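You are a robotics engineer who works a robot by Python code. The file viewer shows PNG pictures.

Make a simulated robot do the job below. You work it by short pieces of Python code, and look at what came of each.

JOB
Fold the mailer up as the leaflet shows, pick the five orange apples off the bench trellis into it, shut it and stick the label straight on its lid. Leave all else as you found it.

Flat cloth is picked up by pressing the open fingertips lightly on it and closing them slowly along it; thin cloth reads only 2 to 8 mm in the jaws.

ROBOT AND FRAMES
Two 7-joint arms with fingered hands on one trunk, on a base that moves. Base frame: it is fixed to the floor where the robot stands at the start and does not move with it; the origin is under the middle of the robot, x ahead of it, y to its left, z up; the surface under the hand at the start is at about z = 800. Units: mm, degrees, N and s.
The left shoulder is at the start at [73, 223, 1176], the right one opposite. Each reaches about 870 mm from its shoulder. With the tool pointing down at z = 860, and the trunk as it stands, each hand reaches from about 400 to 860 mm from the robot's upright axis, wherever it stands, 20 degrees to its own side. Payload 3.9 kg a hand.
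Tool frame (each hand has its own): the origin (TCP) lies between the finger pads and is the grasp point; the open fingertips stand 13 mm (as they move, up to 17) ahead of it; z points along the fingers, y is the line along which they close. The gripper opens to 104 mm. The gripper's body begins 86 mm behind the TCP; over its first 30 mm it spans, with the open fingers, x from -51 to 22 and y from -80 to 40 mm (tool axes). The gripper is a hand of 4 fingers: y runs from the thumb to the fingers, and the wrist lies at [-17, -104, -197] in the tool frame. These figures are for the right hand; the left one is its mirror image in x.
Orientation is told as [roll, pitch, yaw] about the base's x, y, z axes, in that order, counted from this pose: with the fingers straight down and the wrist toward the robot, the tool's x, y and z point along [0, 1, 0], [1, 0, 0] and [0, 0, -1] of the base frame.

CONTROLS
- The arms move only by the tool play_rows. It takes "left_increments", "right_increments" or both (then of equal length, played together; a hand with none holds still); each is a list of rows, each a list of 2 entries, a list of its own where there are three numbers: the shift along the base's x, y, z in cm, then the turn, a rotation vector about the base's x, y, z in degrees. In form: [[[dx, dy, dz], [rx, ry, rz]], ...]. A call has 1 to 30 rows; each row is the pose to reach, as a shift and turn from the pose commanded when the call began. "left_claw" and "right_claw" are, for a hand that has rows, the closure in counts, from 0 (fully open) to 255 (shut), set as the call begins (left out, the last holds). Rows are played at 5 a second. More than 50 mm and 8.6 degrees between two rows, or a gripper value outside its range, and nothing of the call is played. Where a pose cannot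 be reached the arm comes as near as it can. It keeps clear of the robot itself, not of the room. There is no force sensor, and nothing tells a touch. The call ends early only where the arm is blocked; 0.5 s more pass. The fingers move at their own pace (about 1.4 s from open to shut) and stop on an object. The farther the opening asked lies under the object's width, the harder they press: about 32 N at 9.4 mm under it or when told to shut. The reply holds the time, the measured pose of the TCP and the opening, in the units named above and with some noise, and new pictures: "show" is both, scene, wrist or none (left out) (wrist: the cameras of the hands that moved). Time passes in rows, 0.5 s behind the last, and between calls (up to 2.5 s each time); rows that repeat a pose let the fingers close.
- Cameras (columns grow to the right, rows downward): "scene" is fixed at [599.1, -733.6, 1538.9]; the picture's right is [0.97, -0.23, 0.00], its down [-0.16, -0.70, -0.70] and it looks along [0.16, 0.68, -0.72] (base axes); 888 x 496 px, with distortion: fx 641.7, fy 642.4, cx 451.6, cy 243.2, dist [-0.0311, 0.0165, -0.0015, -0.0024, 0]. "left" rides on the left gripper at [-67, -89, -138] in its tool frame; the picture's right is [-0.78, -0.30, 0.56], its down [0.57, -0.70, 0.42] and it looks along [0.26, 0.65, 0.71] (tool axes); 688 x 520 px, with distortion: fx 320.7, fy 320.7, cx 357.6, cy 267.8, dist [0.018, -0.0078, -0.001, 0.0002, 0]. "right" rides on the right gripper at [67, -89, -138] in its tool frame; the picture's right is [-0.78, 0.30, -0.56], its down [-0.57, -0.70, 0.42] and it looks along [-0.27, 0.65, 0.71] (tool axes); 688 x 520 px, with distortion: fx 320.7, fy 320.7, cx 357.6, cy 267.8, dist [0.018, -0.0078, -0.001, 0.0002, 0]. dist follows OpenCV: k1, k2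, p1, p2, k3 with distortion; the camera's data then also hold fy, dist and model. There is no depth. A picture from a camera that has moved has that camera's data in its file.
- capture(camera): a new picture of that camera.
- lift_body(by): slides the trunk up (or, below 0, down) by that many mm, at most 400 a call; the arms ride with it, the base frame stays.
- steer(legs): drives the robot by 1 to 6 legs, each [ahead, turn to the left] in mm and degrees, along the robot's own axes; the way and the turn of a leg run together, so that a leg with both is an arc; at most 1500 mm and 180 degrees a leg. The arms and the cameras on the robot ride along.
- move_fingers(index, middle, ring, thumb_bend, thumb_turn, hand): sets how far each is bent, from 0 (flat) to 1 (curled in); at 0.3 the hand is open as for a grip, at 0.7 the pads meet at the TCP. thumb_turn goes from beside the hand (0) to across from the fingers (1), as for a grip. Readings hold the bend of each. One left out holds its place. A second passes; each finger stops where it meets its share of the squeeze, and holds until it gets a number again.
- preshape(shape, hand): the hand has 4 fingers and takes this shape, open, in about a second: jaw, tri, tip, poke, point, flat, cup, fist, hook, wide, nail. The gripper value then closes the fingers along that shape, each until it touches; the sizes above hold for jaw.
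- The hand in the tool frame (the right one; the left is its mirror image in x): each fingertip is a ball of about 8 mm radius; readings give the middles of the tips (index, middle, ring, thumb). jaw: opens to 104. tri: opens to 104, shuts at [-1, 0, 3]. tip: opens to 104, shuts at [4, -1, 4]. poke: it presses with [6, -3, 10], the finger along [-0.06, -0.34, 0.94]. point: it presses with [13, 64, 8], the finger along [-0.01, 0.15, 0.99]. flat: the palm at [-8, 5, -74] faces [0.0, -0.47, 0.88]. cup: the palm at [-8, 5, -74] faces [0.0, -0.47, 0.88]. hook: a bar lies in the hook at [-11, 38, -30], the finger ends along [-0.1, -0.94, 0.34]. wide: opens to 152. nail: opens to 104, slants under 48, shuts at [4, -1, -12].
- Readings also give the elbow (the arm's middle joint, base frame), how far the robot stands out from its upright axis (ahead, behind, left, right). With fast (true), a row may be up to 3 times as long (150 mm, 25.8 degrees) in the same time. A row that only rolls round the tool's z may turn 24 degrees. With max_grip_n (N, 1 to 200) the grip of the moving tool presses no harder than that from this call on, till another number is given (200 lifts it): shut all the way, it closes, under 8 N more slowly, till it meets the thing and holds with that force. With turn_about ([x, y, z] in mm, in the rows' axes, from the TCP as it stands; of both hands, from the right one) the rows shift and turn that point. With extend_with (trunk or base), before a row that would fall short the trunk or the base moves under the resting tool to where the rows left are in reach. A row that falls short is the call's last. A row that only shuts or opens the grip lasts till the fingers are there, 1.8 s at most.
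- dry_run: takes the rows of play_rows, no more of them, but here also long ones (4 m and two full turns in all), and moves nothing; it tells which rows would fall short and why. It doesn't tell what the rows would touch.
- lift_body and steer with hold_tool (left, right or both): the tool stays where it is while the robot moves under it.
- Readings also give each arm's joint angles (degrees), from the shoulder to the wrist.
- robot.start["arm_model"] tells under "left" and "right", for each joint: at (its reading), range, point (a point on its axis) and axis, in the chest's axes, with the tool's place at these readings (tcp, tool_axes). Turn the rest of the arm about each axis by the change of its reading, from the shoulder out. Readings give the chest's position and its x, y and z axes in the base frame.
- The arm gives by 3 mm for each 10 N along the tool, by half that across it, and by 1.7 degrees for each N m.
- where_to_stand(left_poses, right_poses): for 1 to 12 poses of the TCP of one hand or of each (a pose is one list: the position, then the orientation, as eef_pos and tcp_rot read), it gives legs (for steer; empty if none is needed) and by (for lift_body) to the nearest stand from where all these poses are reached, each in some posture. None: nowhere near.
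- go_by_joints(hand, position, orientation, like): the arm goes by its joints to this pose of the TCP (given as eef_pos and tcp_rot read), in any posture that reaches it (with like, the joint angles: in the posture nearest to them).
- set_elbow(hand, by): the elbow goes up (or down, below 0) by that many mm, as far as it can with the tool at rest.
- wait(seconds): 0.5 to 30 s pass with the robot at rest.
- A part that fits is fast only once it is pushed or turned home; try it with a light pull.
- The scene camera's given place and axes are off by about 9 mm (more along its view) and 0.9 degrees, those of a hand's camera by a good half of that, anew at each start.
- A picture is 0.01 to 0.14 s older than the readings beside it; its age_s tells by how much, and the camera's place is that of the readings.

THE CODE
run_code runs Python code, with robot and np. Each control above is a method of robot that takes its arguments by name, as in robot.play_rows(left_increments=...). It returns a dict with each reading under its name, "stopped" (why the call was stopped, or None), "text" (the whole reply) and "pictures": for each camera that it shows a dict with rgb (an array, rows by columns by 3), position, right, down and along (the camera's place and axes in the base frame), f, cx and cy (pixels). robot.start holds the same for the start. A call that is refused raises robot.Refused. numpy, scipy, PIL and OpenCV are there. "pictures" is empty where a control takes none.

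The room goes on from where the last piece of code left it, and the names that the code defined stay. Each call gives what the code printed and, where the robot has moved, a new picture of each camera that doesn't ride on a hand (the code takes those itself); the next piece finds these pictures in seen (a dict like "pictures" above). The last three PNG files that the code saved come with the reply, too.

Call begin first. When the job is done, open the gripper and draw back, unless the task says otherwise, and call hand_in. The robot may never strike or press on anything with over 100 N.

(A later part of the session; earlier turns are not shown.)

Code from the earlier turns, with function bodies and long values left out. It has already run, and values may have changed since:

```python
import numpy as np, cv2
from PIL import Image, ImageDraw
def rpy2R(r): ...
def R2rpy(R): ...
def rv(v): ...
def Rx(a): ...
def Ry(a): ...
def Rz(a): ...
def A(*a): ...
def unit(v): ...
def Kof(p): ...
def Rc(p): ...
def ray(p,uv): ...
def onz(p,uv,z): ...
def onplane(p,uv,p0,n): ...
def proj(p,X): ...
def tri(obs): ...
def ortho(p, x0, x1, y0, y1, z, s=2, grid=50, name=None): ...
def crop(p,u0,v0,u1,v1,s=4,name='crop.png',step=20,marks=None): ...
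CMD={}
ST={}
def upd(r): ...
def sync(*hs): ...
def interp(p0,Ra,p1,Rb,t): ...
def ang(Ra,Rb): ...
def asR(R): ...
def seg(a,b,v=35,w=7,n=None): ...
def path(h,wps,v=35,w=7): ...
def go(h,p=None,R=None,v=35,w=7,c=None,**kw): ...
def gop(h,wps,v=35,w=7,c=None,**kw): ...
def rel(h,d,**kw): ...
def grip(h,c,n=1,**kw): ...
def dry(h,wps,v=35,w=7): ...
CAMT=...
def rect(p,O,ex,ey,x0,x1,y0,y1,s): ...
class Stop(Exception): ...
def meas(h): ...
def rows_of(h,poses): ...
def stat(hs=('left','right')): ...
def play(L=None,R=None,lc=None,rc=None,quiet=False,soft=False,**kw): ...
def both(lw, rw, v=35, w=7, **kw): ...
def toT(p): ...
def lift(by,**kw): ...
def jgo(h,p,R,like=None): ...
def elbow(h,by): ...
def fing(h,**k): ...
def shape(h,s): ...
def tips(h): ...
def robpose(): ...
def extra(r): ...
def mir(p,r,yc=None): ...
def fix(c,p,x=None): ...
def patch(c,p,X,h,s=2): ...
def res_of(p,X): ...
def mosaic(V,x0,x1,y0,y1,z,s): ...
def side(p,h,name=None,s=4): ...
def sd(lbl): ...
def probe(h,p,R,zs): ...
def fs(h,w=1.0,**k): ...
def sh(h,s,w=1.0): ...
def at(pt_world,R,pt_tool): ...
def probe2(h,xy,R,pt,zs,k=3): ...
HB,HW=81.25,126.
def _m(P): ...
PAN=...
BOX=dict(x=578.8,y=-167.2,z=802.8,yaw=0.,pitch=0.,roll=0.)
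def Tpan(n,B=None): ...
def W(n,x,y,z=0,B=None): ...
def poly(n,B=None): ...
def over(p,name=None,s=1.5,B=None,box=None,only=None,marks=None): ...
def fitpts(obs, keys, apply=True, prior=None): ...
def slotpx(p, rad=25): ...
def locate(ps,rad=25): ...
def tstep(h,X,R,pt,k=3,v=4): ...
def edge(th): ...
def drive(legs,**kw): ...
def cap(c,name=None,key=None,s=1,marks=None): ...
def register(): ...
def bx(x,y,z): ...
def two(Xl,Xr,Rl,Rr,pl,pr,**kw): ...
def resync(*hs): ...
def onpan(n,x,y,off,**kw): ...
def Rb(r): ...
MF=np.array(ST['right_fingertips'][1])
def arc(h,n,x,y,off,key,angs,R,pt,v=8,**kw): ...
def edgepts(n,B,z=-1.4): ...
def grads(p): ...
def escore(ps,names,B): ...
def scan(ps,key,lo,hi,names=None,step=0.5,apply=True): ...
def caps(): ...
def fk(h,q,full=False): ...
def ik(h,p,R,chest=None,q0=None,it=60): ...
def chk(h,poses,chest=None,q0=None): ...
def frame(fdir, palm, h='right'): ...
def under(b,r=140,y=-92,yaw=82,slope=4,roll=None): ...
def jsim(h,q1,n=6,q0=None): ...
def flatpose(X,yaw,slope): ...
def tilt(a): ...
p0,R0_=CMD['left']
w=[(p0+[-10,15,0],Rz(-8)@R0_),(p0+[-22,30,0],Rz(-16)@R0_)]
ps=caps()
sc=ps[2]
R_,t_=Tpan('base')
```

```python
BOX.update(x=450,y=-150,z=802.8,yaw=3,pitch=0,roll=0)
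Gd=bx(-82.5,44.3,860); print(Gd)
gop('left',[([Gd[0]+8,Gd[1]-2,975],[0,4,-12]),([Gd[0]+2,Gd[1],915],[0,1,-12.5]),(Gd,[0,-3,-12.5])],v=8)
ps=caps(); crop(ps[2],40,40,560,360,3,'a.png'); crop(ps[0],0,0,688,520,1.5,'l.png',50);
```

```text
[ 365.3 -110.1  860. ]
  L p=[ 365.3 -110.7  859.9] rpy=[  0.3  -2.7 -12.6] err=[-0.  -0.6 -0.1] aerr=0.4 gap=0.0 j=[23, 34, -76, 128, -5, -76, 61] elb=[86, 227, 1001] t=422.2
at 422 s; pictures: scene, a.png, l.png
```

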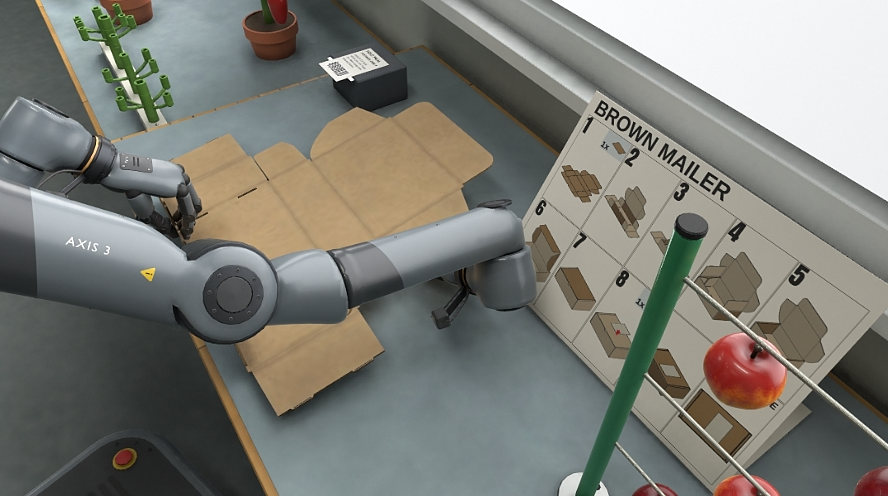

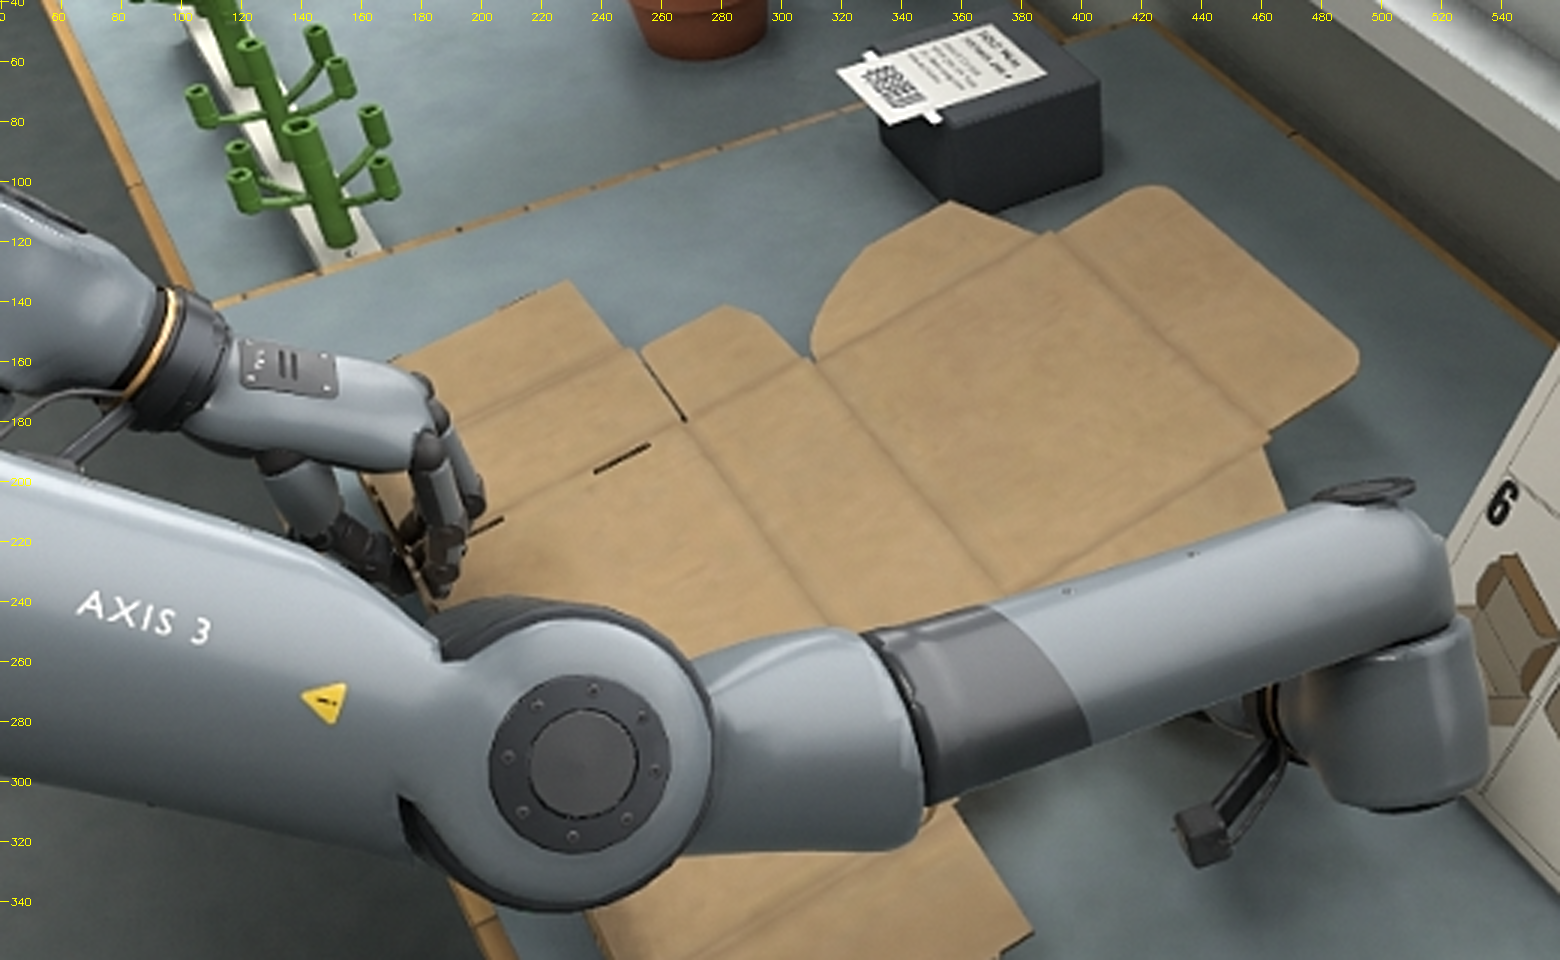

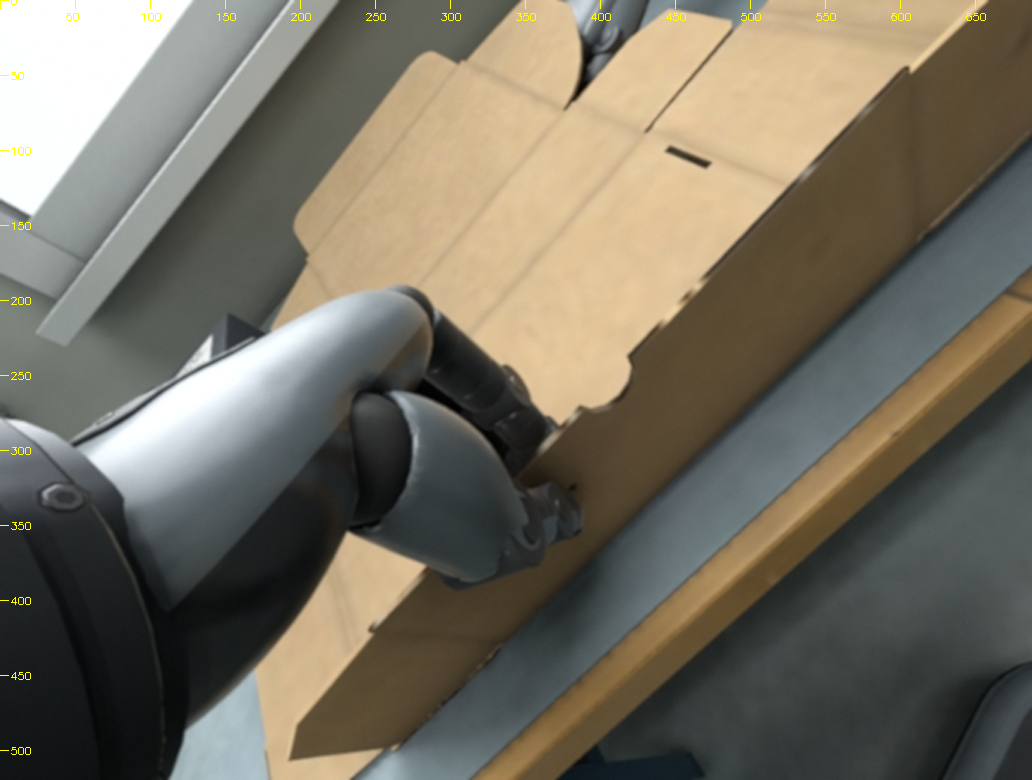

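```python
grip('left',120,n=3,max_grip_n=200,quiet=True)
rel('left',[0,0,60],v=10,quiet=True)
sh('left','flat',1.0); fs('left',index=.3,middle=.3,ring=.3)
ML=np.array(ST['left_fingertips'][1])
ps=caps(); BOX.update(pitch=-6,z=812)
o=sum([slotpx(p,25) for p in ps],[]); print(len(o))
sc=ps[2]
o+=[(sc,'IR',(76,-287.2),(384,350.5))]
fitpts(o,['x','y','z','yaw','pitch'])
R_,t_=Tpan('base'); print('tips in box frame',(tips('right')-t_)@R_); over(ps[0],'l.png'); over(sc,'s.png');
```

```text
flat [0.0, 0.0, 0.01, 0.7, 0.0] [[-17.1, 94.7, -23.8], [11.2, 105.0, -19.7], [38.5, 97.1, -23.1], [-41.2, 56.2, -47.0]]
{'index': 0.3, 'middle': 0.3, 'ring': 0.3} [0.3, 0.3, 0.3, 0.36, 0.0] [[-13.0, 58.8, 2.4], [11.5, 60.0, 4.4], [35.0, 58.9, -0.3], [-41.2, 56.2, -47.0]]
4
fit {'x': 447.0, 'y': -160.6, 'z': 819.8, 'yaw': 0.9, 'pitch': -10.4} res [-4.  -1.3  3.7  2.9 -2.5 -2.7  0.5  0.8  4.   1.4]
tips in box frame [[ 191.   -82.3  -37.6]
 [ 217.3  -69.6  -40.8]
 [ 246.4  -79.7  -44.4]
 [ 167.8 -126.7  -21.5]]
at 430 s; pictures: scene, l.png, s.png
```

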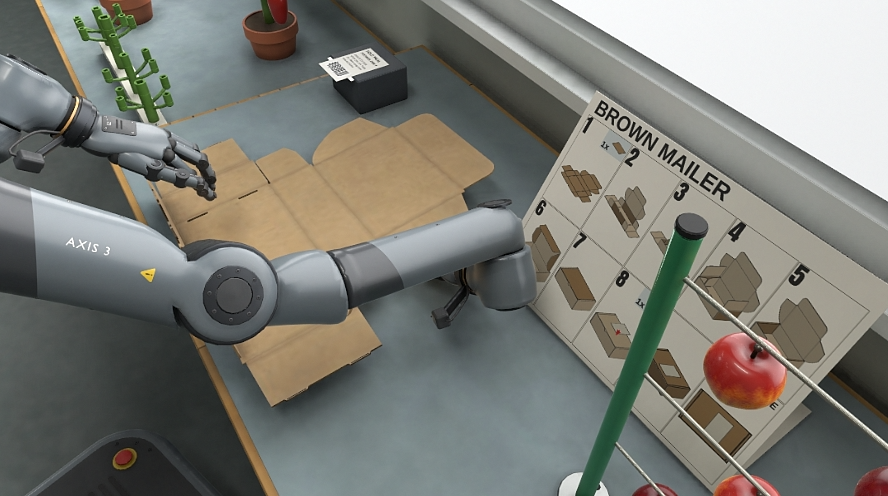

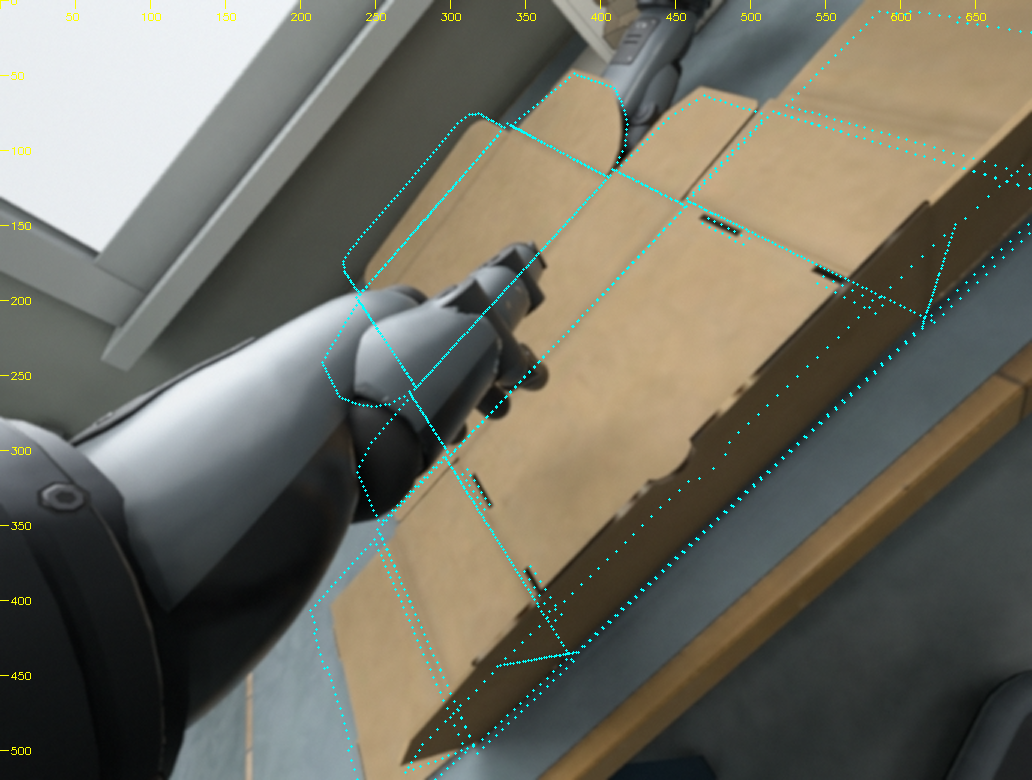

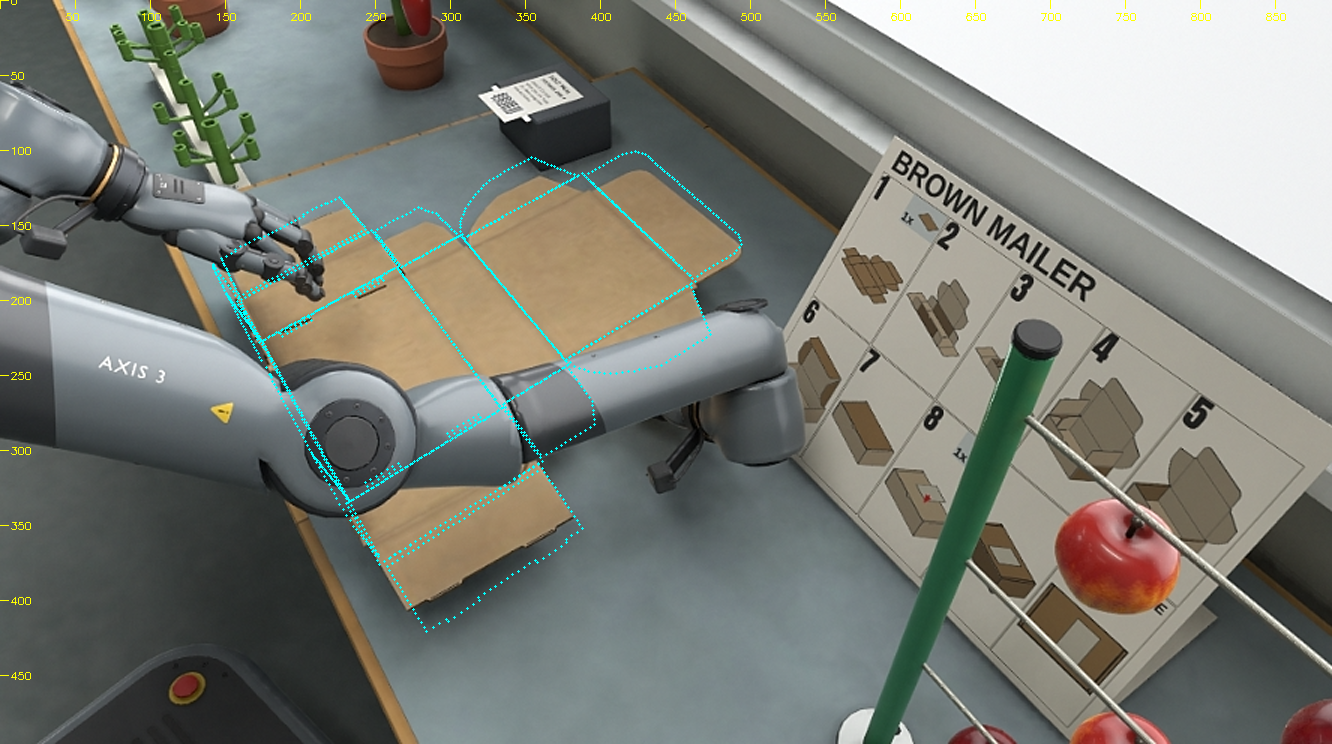

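```python
o[-1]=(sc,'IR',(76,-287.2),(382,345)); o+=[(sc,'IR',(-76,-287.2),(272,406)),(sc,'IL',(76,287.2),(233,138))]
fitpts(o,['x','y','z','yaw','pitch','roll'])
BOX.update(z=802.8,pitch=0,roll=0)
Rh=Rb([0,6,-12]); H=bx(-8,-15,810.3)
w=[at(H+[0,0,90],Rh,ML),at(H+[0,0,25],Rh,ML)]
print(dry('left',w+[at(H+[0,0,-6],Rh,ML)])); print(dry('right',[under(b,roll=min(b,72),y=-88,slope=max(3,11-b/4)) for b in (15,30,45,60,75,90,105,120,135)]))
p_,R_=under(15,y=-85,slope=8); print(p_+R_@MF,p_+R_@CAMT['right'][0],p_+R_@A(-17,-60,-130),tips('right'))
```

```text
fit {'x': 446.9, 'y': -157.3, 'z': 824.1, 'yaw': -0.1, 'pitch': -4.6, 'roll': -4.0} res [-1.2  0.7  0.3 -0.2 -0.1 -0.3  1.  -1.2  0.4 -0.3 -0.2  1.1 -0.2  1.9]
every row is in reach
left fingertips at the last pose, as now bent (base frame): [[473.0, -35.0, 806.0], [471.0, -13.0, 805.0], [467.0, 11.0, 809.0], [480.0, -64.0, 856.0]]
every row is in reach
right fingertips at the last pose, as now bent (base frame): [[491.0, -92.0, 879.0], [494.0, -83.0, 907.0], [505.0, -93.0, 932.0], [489.0, -136.0, 851.0]]
[ 665.8 -242.8  828.5] [ 548.5 -454.   844.3] [ 632.3 -436.2  869.2] [[ 642.9 -240.   817.3]
 [ 669.1 -226.9  818.9]
 [ 698.5 -236.6  820.6]
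 [ 617.8 -284.8  828.9]]
at 430 s; pictures: scene
```

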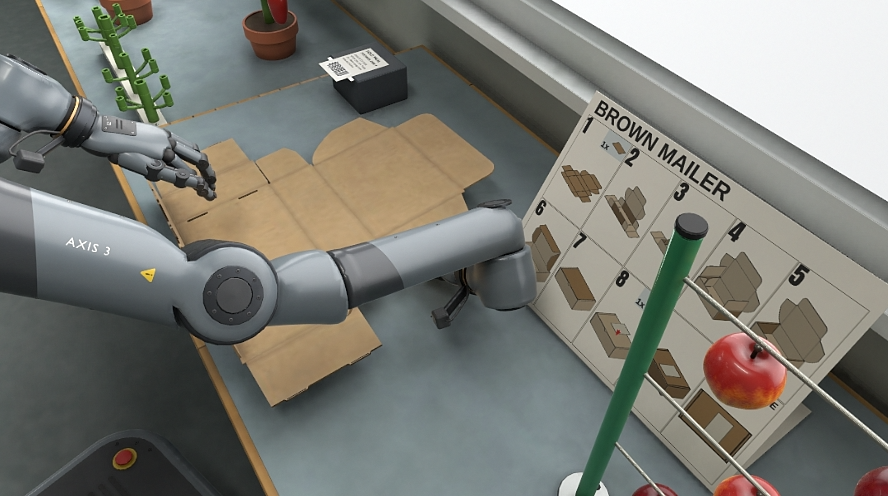

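```python
gop('left',w,v=15,quiet=True)
U=lambda b,**k: under(b,**{**dict(roll=min(b,72),y=-75,yaw=88,slope=max(2,10-b/5)),**k})
both([at(H+[0,0,8],Rh,ML),at(H+[0,0,-6.5],Rh,ML)],[U(15,roll=10),U(17)],v=4,w=2)
print(tips('left'))
BOX['B']=19
ps=caps(); locate(ps,15); over(ps[0],'l.png'); over(ps[2],'s.png');
```

```text
L p=[ 378.6 -171.4  818.1] rpy=[  0.4   4.7 -12. ] err=[-0.  -0.3  3.7] aerr=1.4 gap=42.8 j=[28, 20, -79, 112, 2, -80, 62] elb=[134, 167, 988] t=435.0
  R p=[ 666.5 -325.5  774.5] rpy=[-18.1 -20.9  94.5] err=[-0.6 -0.7 -0.9] aerr=0.2 gap=0.0 j=[18, 36, 1, 62, 95, -72, -105] elb=[297, -481, 1021] t=435.0
[[ 433.  -196.3  810.8]
 [ 439.7 -172.2  812.4]
 [ 443.3 -149.4  813.8]
 [ 428.5 -224.5  860. ]]
fit {'x': 443.5, 'y': -157.5, 'yaw': -1.7} res [ 0.5  0.2 -0.  -0.1  0.4 -0.7]
fit {'x': 443.4, 'y': -157.4, 'yaw': -1.7} res [ 0.4  0.  -0.1 -0.3  0.2 -0.6]
at 435 s; pictures: scene, l.png, s.png
```

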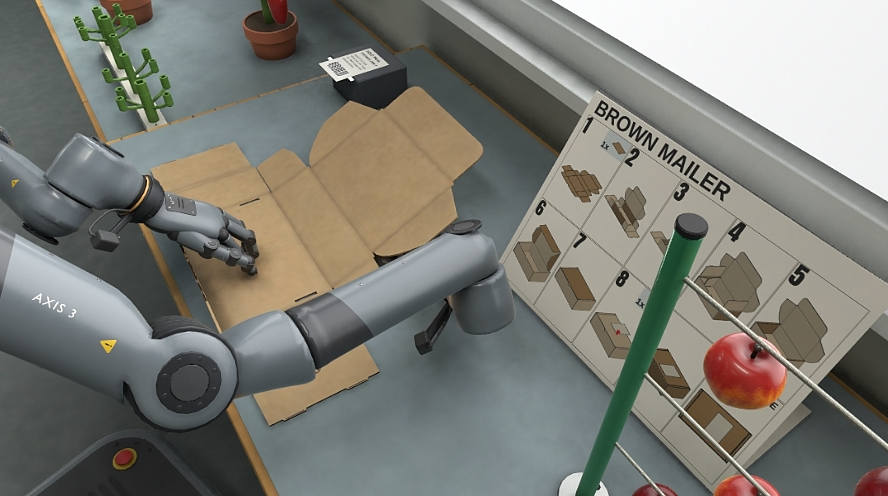

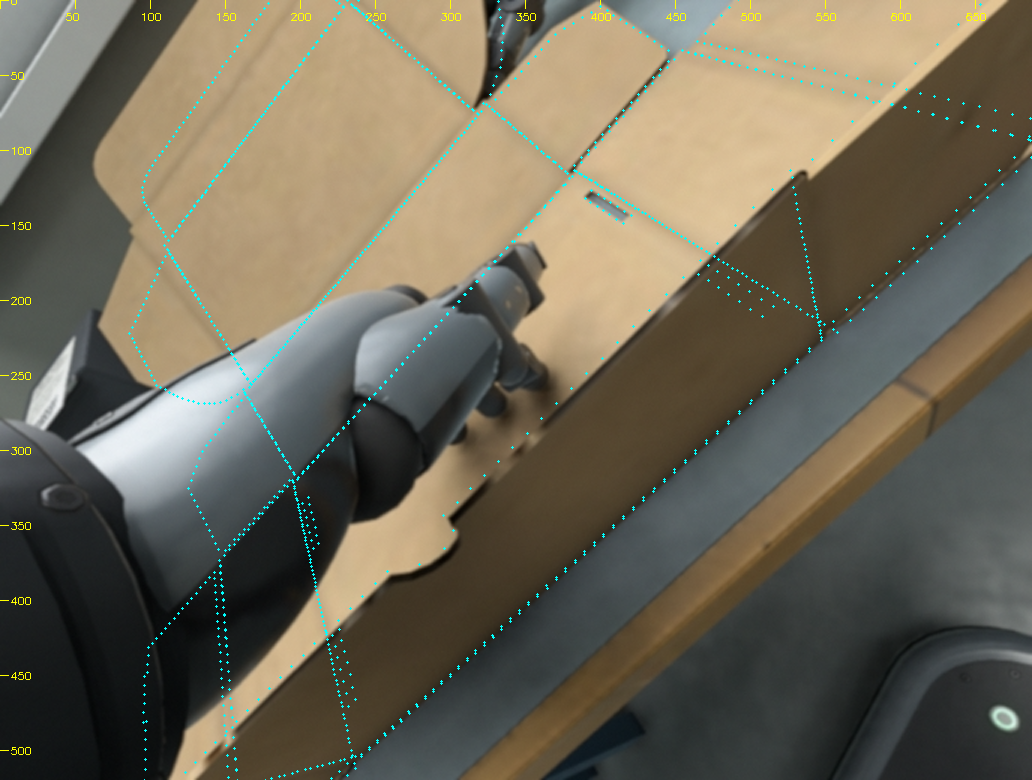

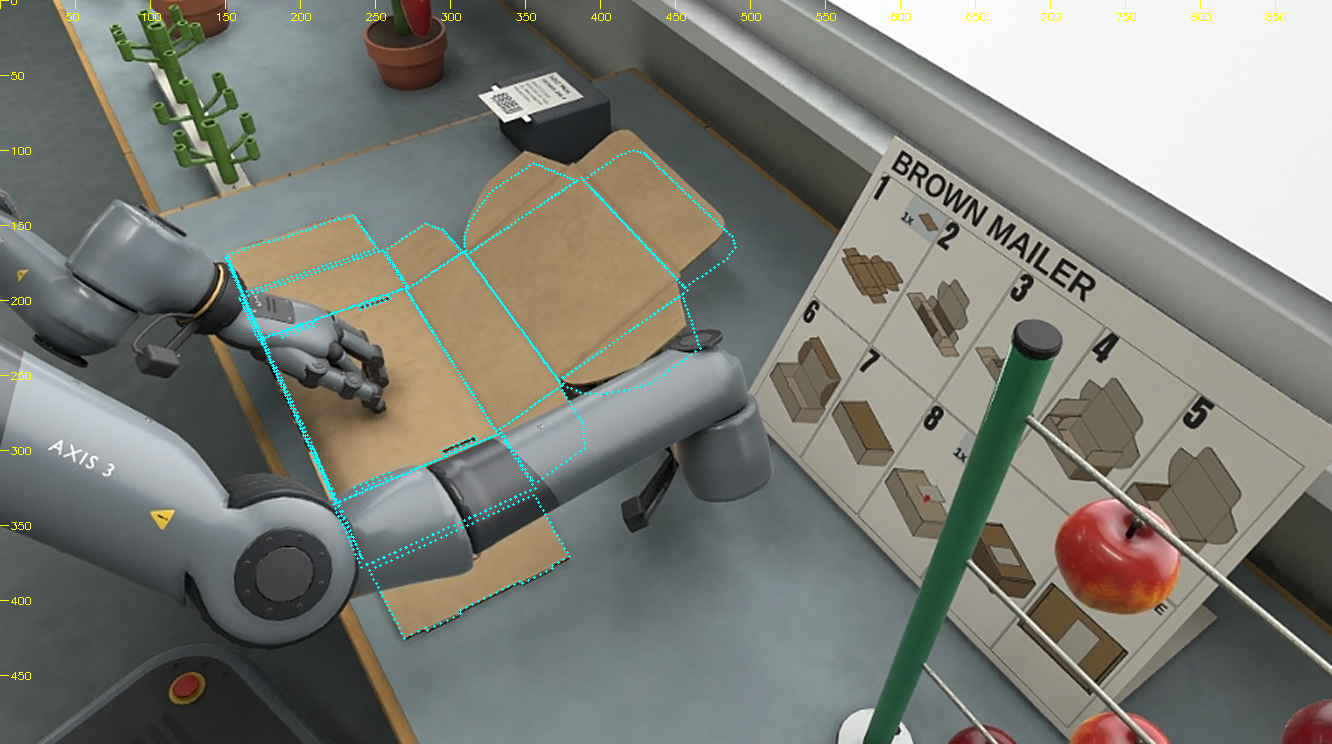

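```python
src=r'''
from scipy.optimize import brentq
def chain(base,tip,L,dors,ratio):
    d=tip-base; D=np.linalg.norm(d); u=d/D; n=unit(dors-u*(dors@u))
    def pts(a):
        t=np.cumsum([0,a,a*ratio]); return np.vstack([[0,0],np.cumsum(np.c_[L*np.cos(t),-L*np.sin(t)],0)])
    a=0 if D>=L.sum() else brentq(lambda a:np.linalg.norm(pts(a)[-1])-D,0,2.2)
    P=pts(a); ph=np.arctan2(P[-1,1],P[-1,0]); c,s=np.cos(-ph),np.sin(-ph); P=P@np.array([[c,s],[-s,c]])*(D/np.linalg.norm(P[-1]))
    return base+P[:,:1]*u+P[:,1:]*n
def spheres(h,ft=None):
    ft=np.array(ST[h+'_fingertips'] if ft is None else ft,float).copy(); m=A(1 if h=='right' else -1,1,1); ft*=m; S=[]
    def cps(a,b,r0,r1,nm):
        k=max(2,int(np.linalg.norm(b-a)/7)+1)
        for t in np.linspace(0,1,k): S.append((a+(b-a)*t,r0+(r1-r0)*t,nm))
    for nm,b,t,L in (('idx',A(9,29,-77),ft[0],A(45,26,15.5)),('mid',A(-11,30,-76),ft[1],A(48,29,17)),('ring',A(-30,24,-79),ft[2],A(47,28,17))):
        d=unit(t-b); P=chain(b,t,L,A(0,d[2],-d[1]),.7)
        cps(P[0],P[1],10,9.5,nm+'1'); cps(P[1],P[2],9,8.5,nm+'2'); cps(P[2],P[3],8.5,7.5,nm+'3')
    b=A(13,-26,-98); t=ft[3]; P=chain(b,t,A(50,35,24),unit(A(.8,-1,-.3)),1.4)
    cps(P[0],P[1],15,12,'th1'); cps(P[1],P[2],10,9.5,'th2'); cps(P[2],P[3],9,7.8,'th3')
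    for x in (8,-12,-34): cps(A(x,-50,-112),A(x,22,-80),14,12,'palm')
    for x in (0,-17,-34): S.append((A(x,-55,-112),18,'palm'))
    S.append((A(-17,-72,-146),33,'flange')); S.append((A(-17,-90,-175),40,'wrist')); S.append((A(-17,-108,-203),45,'wrist')); S.append((A(-17,-122,-225),42,'wrist'))
    S.append((A(70,-96,-146),18,'cam')); cps(A(60,-100,-150),A(15,-80,-150),7,7,'cam')
    return np.array([s[0]*m for s in S]),np.array([s[1] for s in S]),[s[2] for s in S]
def pdist(n,X,B):
    R,t=Tpan(n,B); q=(X-t)@R; P=np.array(PAN[n][3],np.float32)
    d2=np.array([max(0,-cv2.pointPolygonTest(P,(float(a),float(b)),True)) for a,b in q[:,:2]])
    return np.hypot(d2,q[:,2]+1.5)-1.5
def clear(h,pose,B=None,ft=None,lim=6,names=None,pr=True):
    C,r,nm=spheres(h,ft); X=pose[0]+C@pose[1].T; out=[]
    d=np.where(X[:,0]>321,X[:,2]-800,np.hypot(np.maximum(X[:,2]-800,0),321-X[:,0]))-r; i=d.argmin(); out.append((d[i],'table',nm[i]))
    for n in names or PAN:
        d=pdist(n,X,B or BOX)-r; i=d.argmin(); out.append((d[i],n,nm[i]))
    s=' '.join(f'{n}:{k}={d:.0f}' for d,n,k in sorted(out) if d<lim)
    if pr: print('   ',s)
    return s
def hh(pl,pr_,fl=None,fr=None):
    C,r,n=spheres('left',fl); D,s,m=spheres('right',fr); X=pl[0]+C@pl[1].T; Y=pr_[0]+D@pr_[1].T
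    d=np.linalg.norm(X[:,None]-Y[None],axis=2)-r[:,None]-s[None]; i,j=np.unravel_index(d.argmin(),d.shape); return f'L.{n[i]}-R.{m[j]}={d[i,j]:.0f}'
def drawhand(im,p,h,pose=None,s=1.5,col=(255,0,255)):
    C,r,nm=spheres(h); P,R=pose or meas(h); X=P+C@R.T
    for q,x,rr in zip(proj(p,X),X,r):
        z=(x-p['position'])@p['along']
        if z>20 and q[0]>-1e3: cv2.circle(im,(int(q[0]*s),int(q[1]*s)),int(rr*p['f']/z*s),col,1)
    return im
'''
open('h8.py','w').write(src); exec(src)
scan(ps,'lid',-5,15,['lid','tuck','wL']); scan(ps,'wR',0,40)
im=over(ps[2]); drawhand(im,ps[2],'left'); drawhand(im,ps[2],'right'); Image.fromarray(im).save('s.png')
clear('right',meas('right')); clear('left',meas('left'))
IF=np.array(ST['right_fingertips'][0])
ftT=np.array(ST['right_fingertips']); ftT[3]=[29,25,-25]
def U2(b,r,y,yaw,slope,roll):
    Qb=Rz(BOX['yaw'])@Ry(-b); fd=Qb@A(np.cos(np.radians(yaw)),np.sin(np.radians(yaw)),-np.tan(np.radians(slope)))
    return at(onpan('B',HB+r,y,-9.5,B=b),frame(fd,Rz(BOX['yaw'])@Ry(-roll)@A(0,0,-1)),IF)
plan=[(25,105,-88,90,5,18),(35,90,-92,94,0,24),(45,75,-95,100,-6,32),(60,66,-95,104,-10,45),(75,66,-95,104,-12,58),(90,66,-95,104,-14,68),(105,66,-95,104,-16,74),(120,66,-95,104,-18,80),(132,66,-95,104,-20,84)]
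q=None
for a in plan:
    print(a); Bb={**BOX,'B':a[0],'lid':2,'wR':5}; clear('right',U2(*a),Bb,None,12); clear('right',U2(*a),Bb,ftT,12); clear('left',meas('left'),Bb,None,20,['B','lid','tuck','wL','wR']); q=chk('right',[U2(*a)],None,q)
```

```text
scan lid 9.5 peak/median 2.0
scan wR 19.0 peak/median 1.7
    wR:idx1=-5 lid:idx1=-4 eBR:th2=-1 B:th3=6
    base:idx3=0 table:idx3=3
(25, 105, -88, 90, 5, 18)
    wR:palm=-12 lid:idx2=-9 eBR:th2=-8 B:th3=2
    wR:palm=-12 lid:idx2=-9 table:th2=-5 eBR:th1=9
    table:idx3=3
  r p=[ 651 -329  788] q=[  13   36    3   71   96  -72 -103] e=0/0 elb=[ 275 -495 1013] wrist=[ 617 -501  926]
(35, 90, -92, 94, 0, 24)
    eBR:th2=-11 lid:idx2=-10 wR:idx1=-9 B:idx3=5
    lid:idx2=-10 wR:idx1=-9 table:th2=-2 B:idx3=5 eBR:idx2=11
    table:idx3=3
  r p=[ 643 -327  797] q=[  12   36    5   71   99  -76 -111] e=0/0 elb=[ 271 -497 1012] wrist=[ 613 -508  925]
(45, 75, -95, 100, -6, 32)
    wR:idx1=-10 lid:idx2=-7 B:idx2=-6 eBR:th3=-5
    wR:idx1=-10 lid:idx2=-7 B:idx2=-6 eBR:idx2=-1 table:th2=0
    table:idx3=3
  r p=[ 640 -322  806] q=[  14   37    4   70  102  -80 -122] e=0/0 elb=[ 278 -498 1018] wrist=[ 620 -507  930]
(60, 66, -95, 104, -10, 45)
    wR:idx1=-7 B:idx2=-7 eBR:idx2=-6 lid:idx2=-5
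    wR:idx1=-7 B:idx2=-7 eBR:idx2=-6 lid:idx2=-5 table:th2=12
    table:idx3=3
  r p=[ 635 -316  828] q=[   9   38    5   79  101  -79 -130] e=0/0 elb=[ 258 -508 1012] wrist=[ 605 -500  952]
(75, 66, -95, 104, -12, 58)
    wR:idx1=-6 B:idx2=-5 eBR:idx2=-5 lid:idx2=-5
    wR:idx1=-6 B:idx2=-5 eBR:idx2=-5 lid:idx2=-5
    table:idx3=3
  r p=[ 625 -314  854] q=[   2   35   10   90   98  -77 -137] e=0/0 elb=[ 223 -512  999] wrist=[ 574 -498  969]
(90, 66, -95, 104, -14, 68)
    B:idx2=-4 lid:idx2=-4 wR:idx1=-4 eBR:idx2=-3
    B:idx2=-4 lid:idx2=-4 wR:idx1=-4 eBR:idx2=-3
    table:idx3=3
  r p=[ 610 -312  873] q=[  -4   32   13  100   95  -75 -143] e=0/0 elb=[ 190 -513  990] wrist=[ 542 -495  982]
(105, 66, -95, 104, -16, 74)
    eBR:th3=-4 B:idx2=-2 lid:idx2=-2 wR:idx2=-2
    B:idx2=-2 lid:idx2=-2 wR:idx2=-2 eBR:idx2=-0
    table:idx3=3
  r p=[ 591 -312  884] q=[ -10   32   14  109   93  -71 -145] e=0/0 elb=[ 159 -519  988] wrist=[ 510 -489  993]
(120, 66, -95, 104, -18, 80)
    eBR:th3=-5 B:idx2=-1 lid:idx2=-1 wR:idx2=-0
    B:idx2=-1 lid:idx2=-1 wR:idx2=-0 eBR:idx2=2
    table:idx3=3
  r p=[ 570 -312  891] q=[ -17   31   13  116   90  -66 -149] e=0/0 elb=[ 124 -525  991] wrist=[ 475 -483  997]
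(132, 66, -95, 104, -20, 84)
    eBR:th3=-5 B:idx2=0 lid:idx2=0 wR:idx2=1
    B:idx2=0 lid:idx2=0 wR:idx2=1 eBR:idx2=4
    tuck:wrist=-28 table:idx3=3 lid:palm=4 B:mid1=13
  r p=[ 554 -312  892] q=[ -22   32   12  122   89  -59 -152] e=0/0 elb=[  99 -536 1001] wrist=[ 446 -477  997]
at 435 s; pictures: s.png
```

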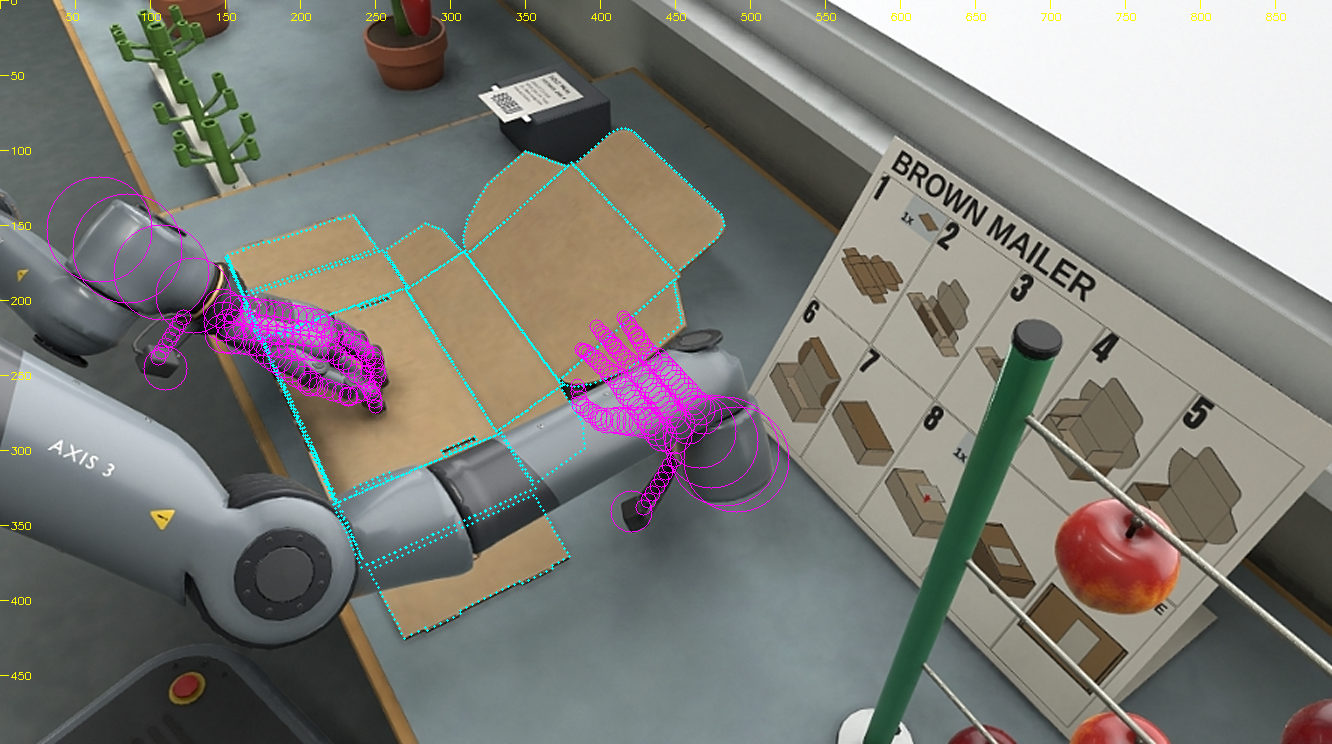

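```python
exec(open('h8.py').read().replace('A(45,26,15.5)','A(44.3,25.4,15)')); open('h8.py','w').write(src.replace('A(45,26,15.5)','A(44.3,25.4,15)'))
ch=(robpose()[0]+[0,0,-110],robpose()[1])
plan=[(22,95,-90,100,4,12),(26,72,-98,108,-3,16),(35,68,-100,108,-8,26),(45,66,-100,106,-12,36),(60,66,-100,104,-14,50),(75,66,-100,104,-16,62),(90,66,-100,104,-18,72),(105,66,-100,104,-20,80),(120,66,-100,104,-22,86),(132,66,-100,104,-24,88)]
q=None
for a in plan:
    print(a); Bb={**BOX,'B':a[0],'lid':2,'wR':5}; clear('right',U2(*a),Bb,None,12); q=chk('right',[U2(*a)],ch,q)
chk('left',[CMD['left']],ch);
```

```text
(22, 95, -90, 100, 4, 12)
    wR:palm=-12 eBR:th2=-7 lid:mid1=-7 B:th3=7
  r p=[ 651 -328  780] q=[ 20  50  -4  76 106 -81 -90] e=0/0 elb=[ 309 -530  958] wrist=[ 659 -495  928]
(26, 72, -98, 108, -3, 16)
    wR:idx1=-7 eBR:th3=-6 lid:mid2=-4 B:idx2=-3
  r p=[ 642 -325  775] q=[  25   51   -9   69  112  -87 -103] e=0/0 elb=[ 327 -523  970] wrist=[ 674 -496  915]
(35, 68, -100, 108, -8, 26)
    B:idx2=-2 wR:idx1=-2 eBR:idx2=-2 lid:mid2=-2
  r p=[ 644 -321  787] q=[  21   50   -4   72  112  -87 -110] e=0/0 elb=[ 314 -527  960] wrist=[ 663 -500  918]
(45, 66, -100, 106, -12, 36)
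    lid:mid3=-2 B:idx2=-1 eBR:idx2=-1 wR:mid2=-0
  r p=[ 644 -317  802] q=[  16   47    2   78  111  -86 -116] e=0/0 elb=[ 296 -529  945] wrist=[ 647 -505  922]
(60, 66, -100, 104, -14, 50)
    lid:mid3=-2 B:idx2=-0 eBR:idx2=0 wR:mid2=1
  r p=[ 640 -315  830] q=[   9   44   10   89  109  -83 -123] e=0/0 elb=[ 264 -534  926] wrist=[ 616 -507  941]
(75, 66, -100, 104, -16, 62)
    lid:mid3=-1 B:idx3=0 eBR:idx2=1 wR:mid2=3
  r p=[ 630 -313  855] q=[   4   42   15   99  106  -81 -129] e=0/0 elb=[ 240 -537  915] wrist=[ 588 -504  962]
(90, 66, -100, 104, -18, 72)
    B:idx3=0 lid:mid3=1 eBR:idx2=2 wR:idx2=4
  r p=[ 614 -311  875] q=[  -1   40   18  108  103  -80 -134] e=0/0 elb=[ 214 -539  906] wrist=[ 557 -500  979]
(105, 66, -100, 104, -20, 80)
    B:idx3=0 eBR:th3=2 lid:mid3=4 wR:idx2=4
  r p=[ 594 -310  889] q=[  -6   38   21  117  100  -77 -137] e=0/0 elb=[ 186 -543  900] wrist=[ 523 -495  992]
(120, 66, -100, 104, -22, 86)
    eBR:th3=0 B:idx3=0 lid:idx2=4 wR:idx2=5
  r p=[ 573 -309  897] q=[ -13   37   22  125   96  -73 -140] e=0/0 elb=[ 154 -548  899] wrist=[ 487 -487 1000]
(132, 66, -100, 104, -24, 88)
    eBR:th3=-1 B:idx3=0 lid:idx2=5 wR:idx2=6
  r p=[ 557 -310  897] q=[ -18   39   21  132   92  -68 -139] e=0/0 elb=[ 128 -559  908] wrist=[ 458 -479 1004]
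  l p=[ 379 -171  814] q=[ 52  26 -80 127  24 -90  76] e=0/0 elb=[222 199 966] wrist=[ 301 -137 1021]
at 435 s; pictures: none, as the robot has not moved
```

```python
lift(-110,hold_tool='both'); stat()
sync('right'); 
pl=meas('left'); print(pl[0]-CMD['left'][0])
```

```text
L p=[ 379.  -172.6  820. ] rpy=[  0.2   4.4 -12. ] err=[ 0.4 -1.5  5.6] aerr=1.6 gap=43.3 j=[34, 17, -72, 125, 10, -96, 60] elb=[167, 159, 893] t=437.3
  R p=[ 666.1 -325.9  774.8] rpy=[-18.1 -20.9  94.6] err=[-1.  -1.1 -0.6] aerr=0.2 gap=0.0 j=[14, 43, 4, 83, 96, -74, -87] elb=[284, -516, 926] t=437.3
[ 0.4 -1.5  5.6]
at 437 s; pictures: scene
```

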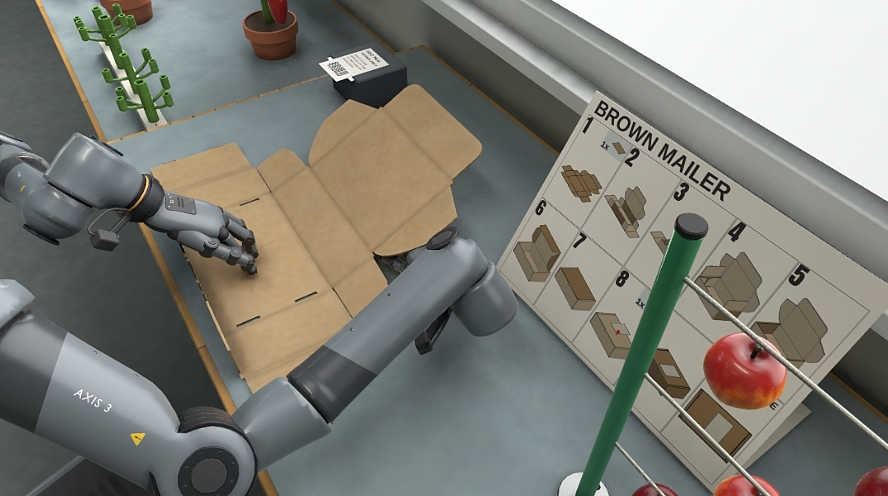

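```python
rel('left',[0,0,-3],v=3); print(tips('left')[:,2])
print(dry('right',[U2(*a) for a in plan[:4]]))
gop('right',[U2(*a) for a in plan[:4]],v=6,w=3); stat(['left'])
BOX['B']=45
ps=caps(); locate(ps,15); scan(ps,'B',30,60,['B','eBL']); scan(ps,'lid',-10,20,['lid','tuck','wL']); scan(ps,'wR',-5,40); scan(ps,'eBR',-5,40); over(ps[0],'l.png'); over(ps[2],'s.png');
```

```text
L p=[ 379.5 -172.7  820.4] rpy=[  0.1   3.9 -12.1] err=[ 0.9 -1.6  9. ] aerr=2.1 gap=42.6 j=[34, 18, -72, 125, 10, -96, 60] elb=[165, 158, 895] t=438.0
[813.3 812.4 816.8 863.4]
every row is in reach
right fingertips at the last pose, as now bent (base frame): [[631.0, -48.0, 841.0], [638.0, -25.0, 860.0], [662.0, -18.0, 876.0], [639.0, -98.0, 833.0]]
  R p=[ 646.3 -316.1  801.2] rpy=[-37.  -20.4 124.6] err=[ 2.1  0.7 -0.5] aerr=0.3 gap=95.8 j=[17, 42, 8, 78, 105, -90, -115] elb=[296, -510, 929] t=441.8
  L p=[ 381.  -172.3  819.3] rpy=[  0.1   3.9 -12.1] err=[ 2.4 -1.2  7.9] aerr=2.1 gap=42.6 j=[34, 18, -72, 125, 10, -96, 60] elb=[165, 158, 895] t=441.8
fit {'x': 434.4, 'y': -156.9, 'yaw': -4.2} res [ 0.2 -0.3 -0.1 -0.2 -0.3 -0.6 -0.  -0.3]
fit {'x': 433.9, 'y': -156.7, 'yaw': -4.4} res [ 0.9  0.2 -0.3 -0.2  0.1 -0.8  0.6 -0.9]
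scan B 42.5 peak/median 1.5
scan lid 0.0 peak/median 2.6
scan wR 3.0 peak/median 3.0
scan eBR -3.0 peak/median 3.9
at 442 s; pictures: scene, l.png, s.png
```

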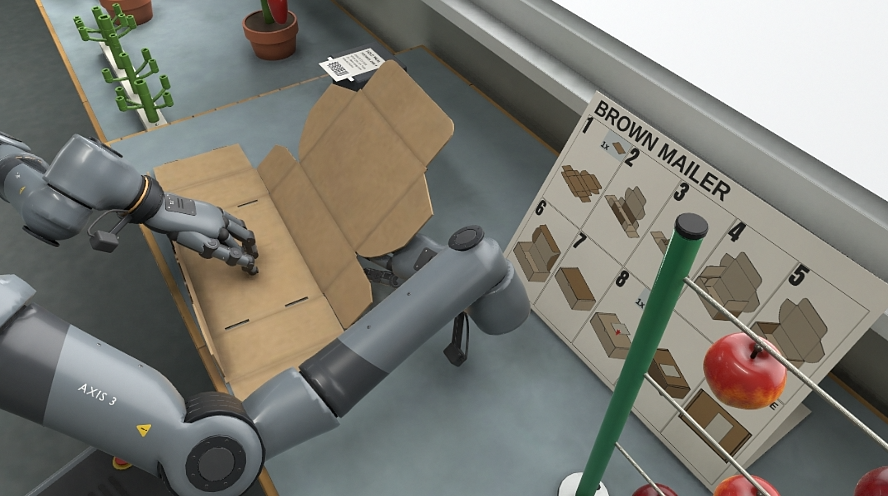

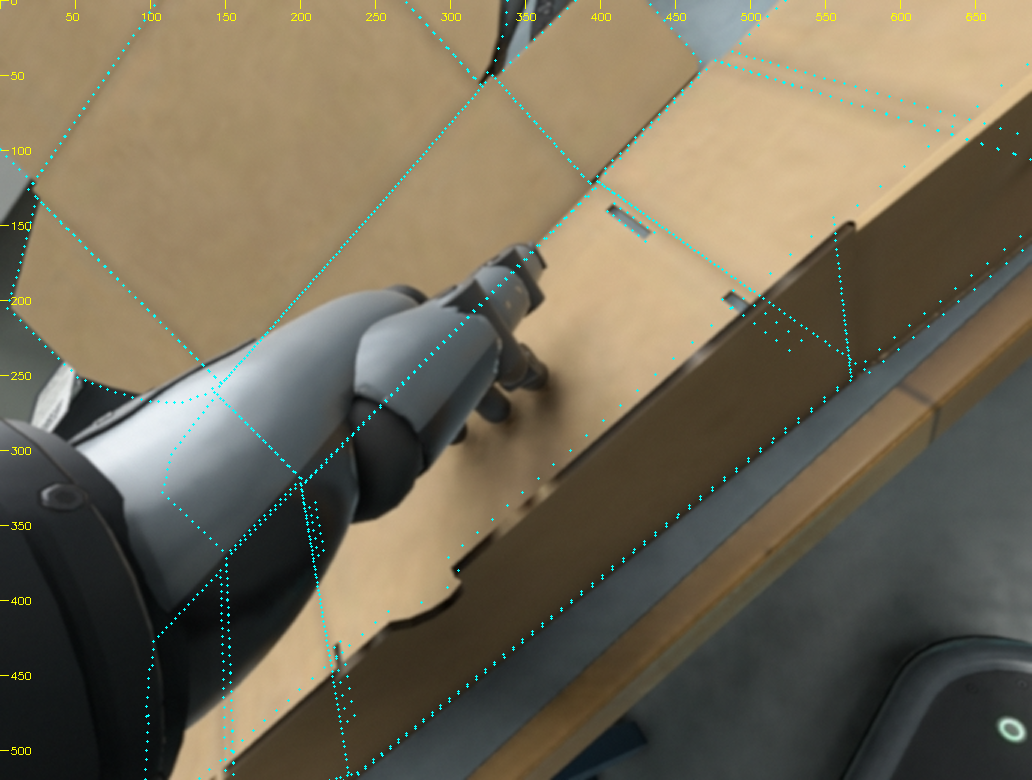

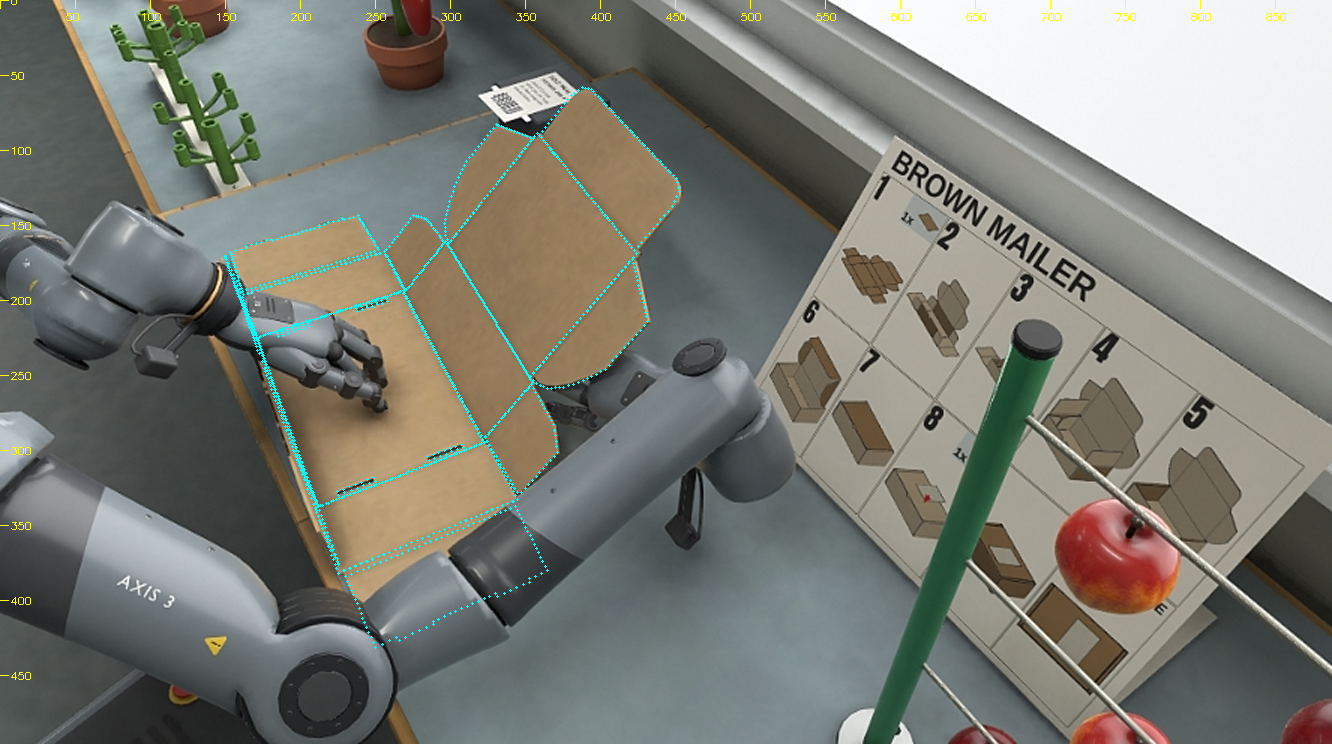

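```python
BOX.update(lid=0,wR=2,eBR=0)
fs('right',middle=0.12,ring=0.12,w=0.5)
for a in [(55,66,-100,104,-14,46),(68,66,-100,104,-16,56),(80,66,-100,104,-17,65),(92,66,-100,104,-18,73)]:
    gop('right',[U2(*a)],v=6,w=3,quiet=True); BOX['B']=a[0]
    ps=caps(); o=sum([slotpx(p,12) for p in ps],[])
    if len(o)>=2: fitpts(o,['x','y','yaw'])
    scan(ps,'B',a[0]-15,a[0]+8,['lid','tuck','wL','eBL']); print('  Ltips',tips('left')[:3,2],'Rerr',meas('right')[0]-CMD['right'][0])
over(ps[0],'l.png'); over(ps[2],'s.png');
```

```text
{'middle': 0.12, 'ring': 0.12} [0.0, 0.12, 0.12, 0.73, 0.0] [[17.5, 95.7, -25.3], [-10.9, 89.6, -5.3], [-36.3, 83.4, -11.3], [40.7, 56.6, -46.9]]
fit {'x': 433.3, 'y': -157.4, 'yaw': -4.7} res [-0.2 -0.5 -0.1  0.1 -0.7  0.1 -0.1 -0.4]
scan B 58.0 peak/median 2.6
  Ltips [809.3 812.1 812.7] Rerr [2.4 1.1 0.8]
fit {'x': 434.1, 'y': -157.1, 'yaw': -5.0} res [-0.4 -0.7 -0.1  0.1 -0.8  0.2 -0.3 -0.4]
scan B 72.0 peak/median 3.4
  Ltips [809.2 812.  812.7] Rerr [1.1 0.9 1.4]
fit {'x': 434.1, 'y': -157.6, 'yaw': -5.0} res [-0.5 -0.6 -0.1  0.3 -0.7  0.4 -0.3 -0.4]
scan B 83.0 peak/median 2.3
  Ltips [809.3 812.1 812.7] Rerr [1.4 0.8 1. ]
fit {'x': 433.9, 'y': -157.1, 'yaw': -5.3} res [ 0.2  0.  -1.   0.1 -0.2  0.3 -0.7 -0.5]
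scan B 93.5 peak/median 1.9
  Ltips [808.8 811.8 812.4] Rerr [1.9 1.7 1.2]
at 449 s; pictures: scene, l.png, s.png
```

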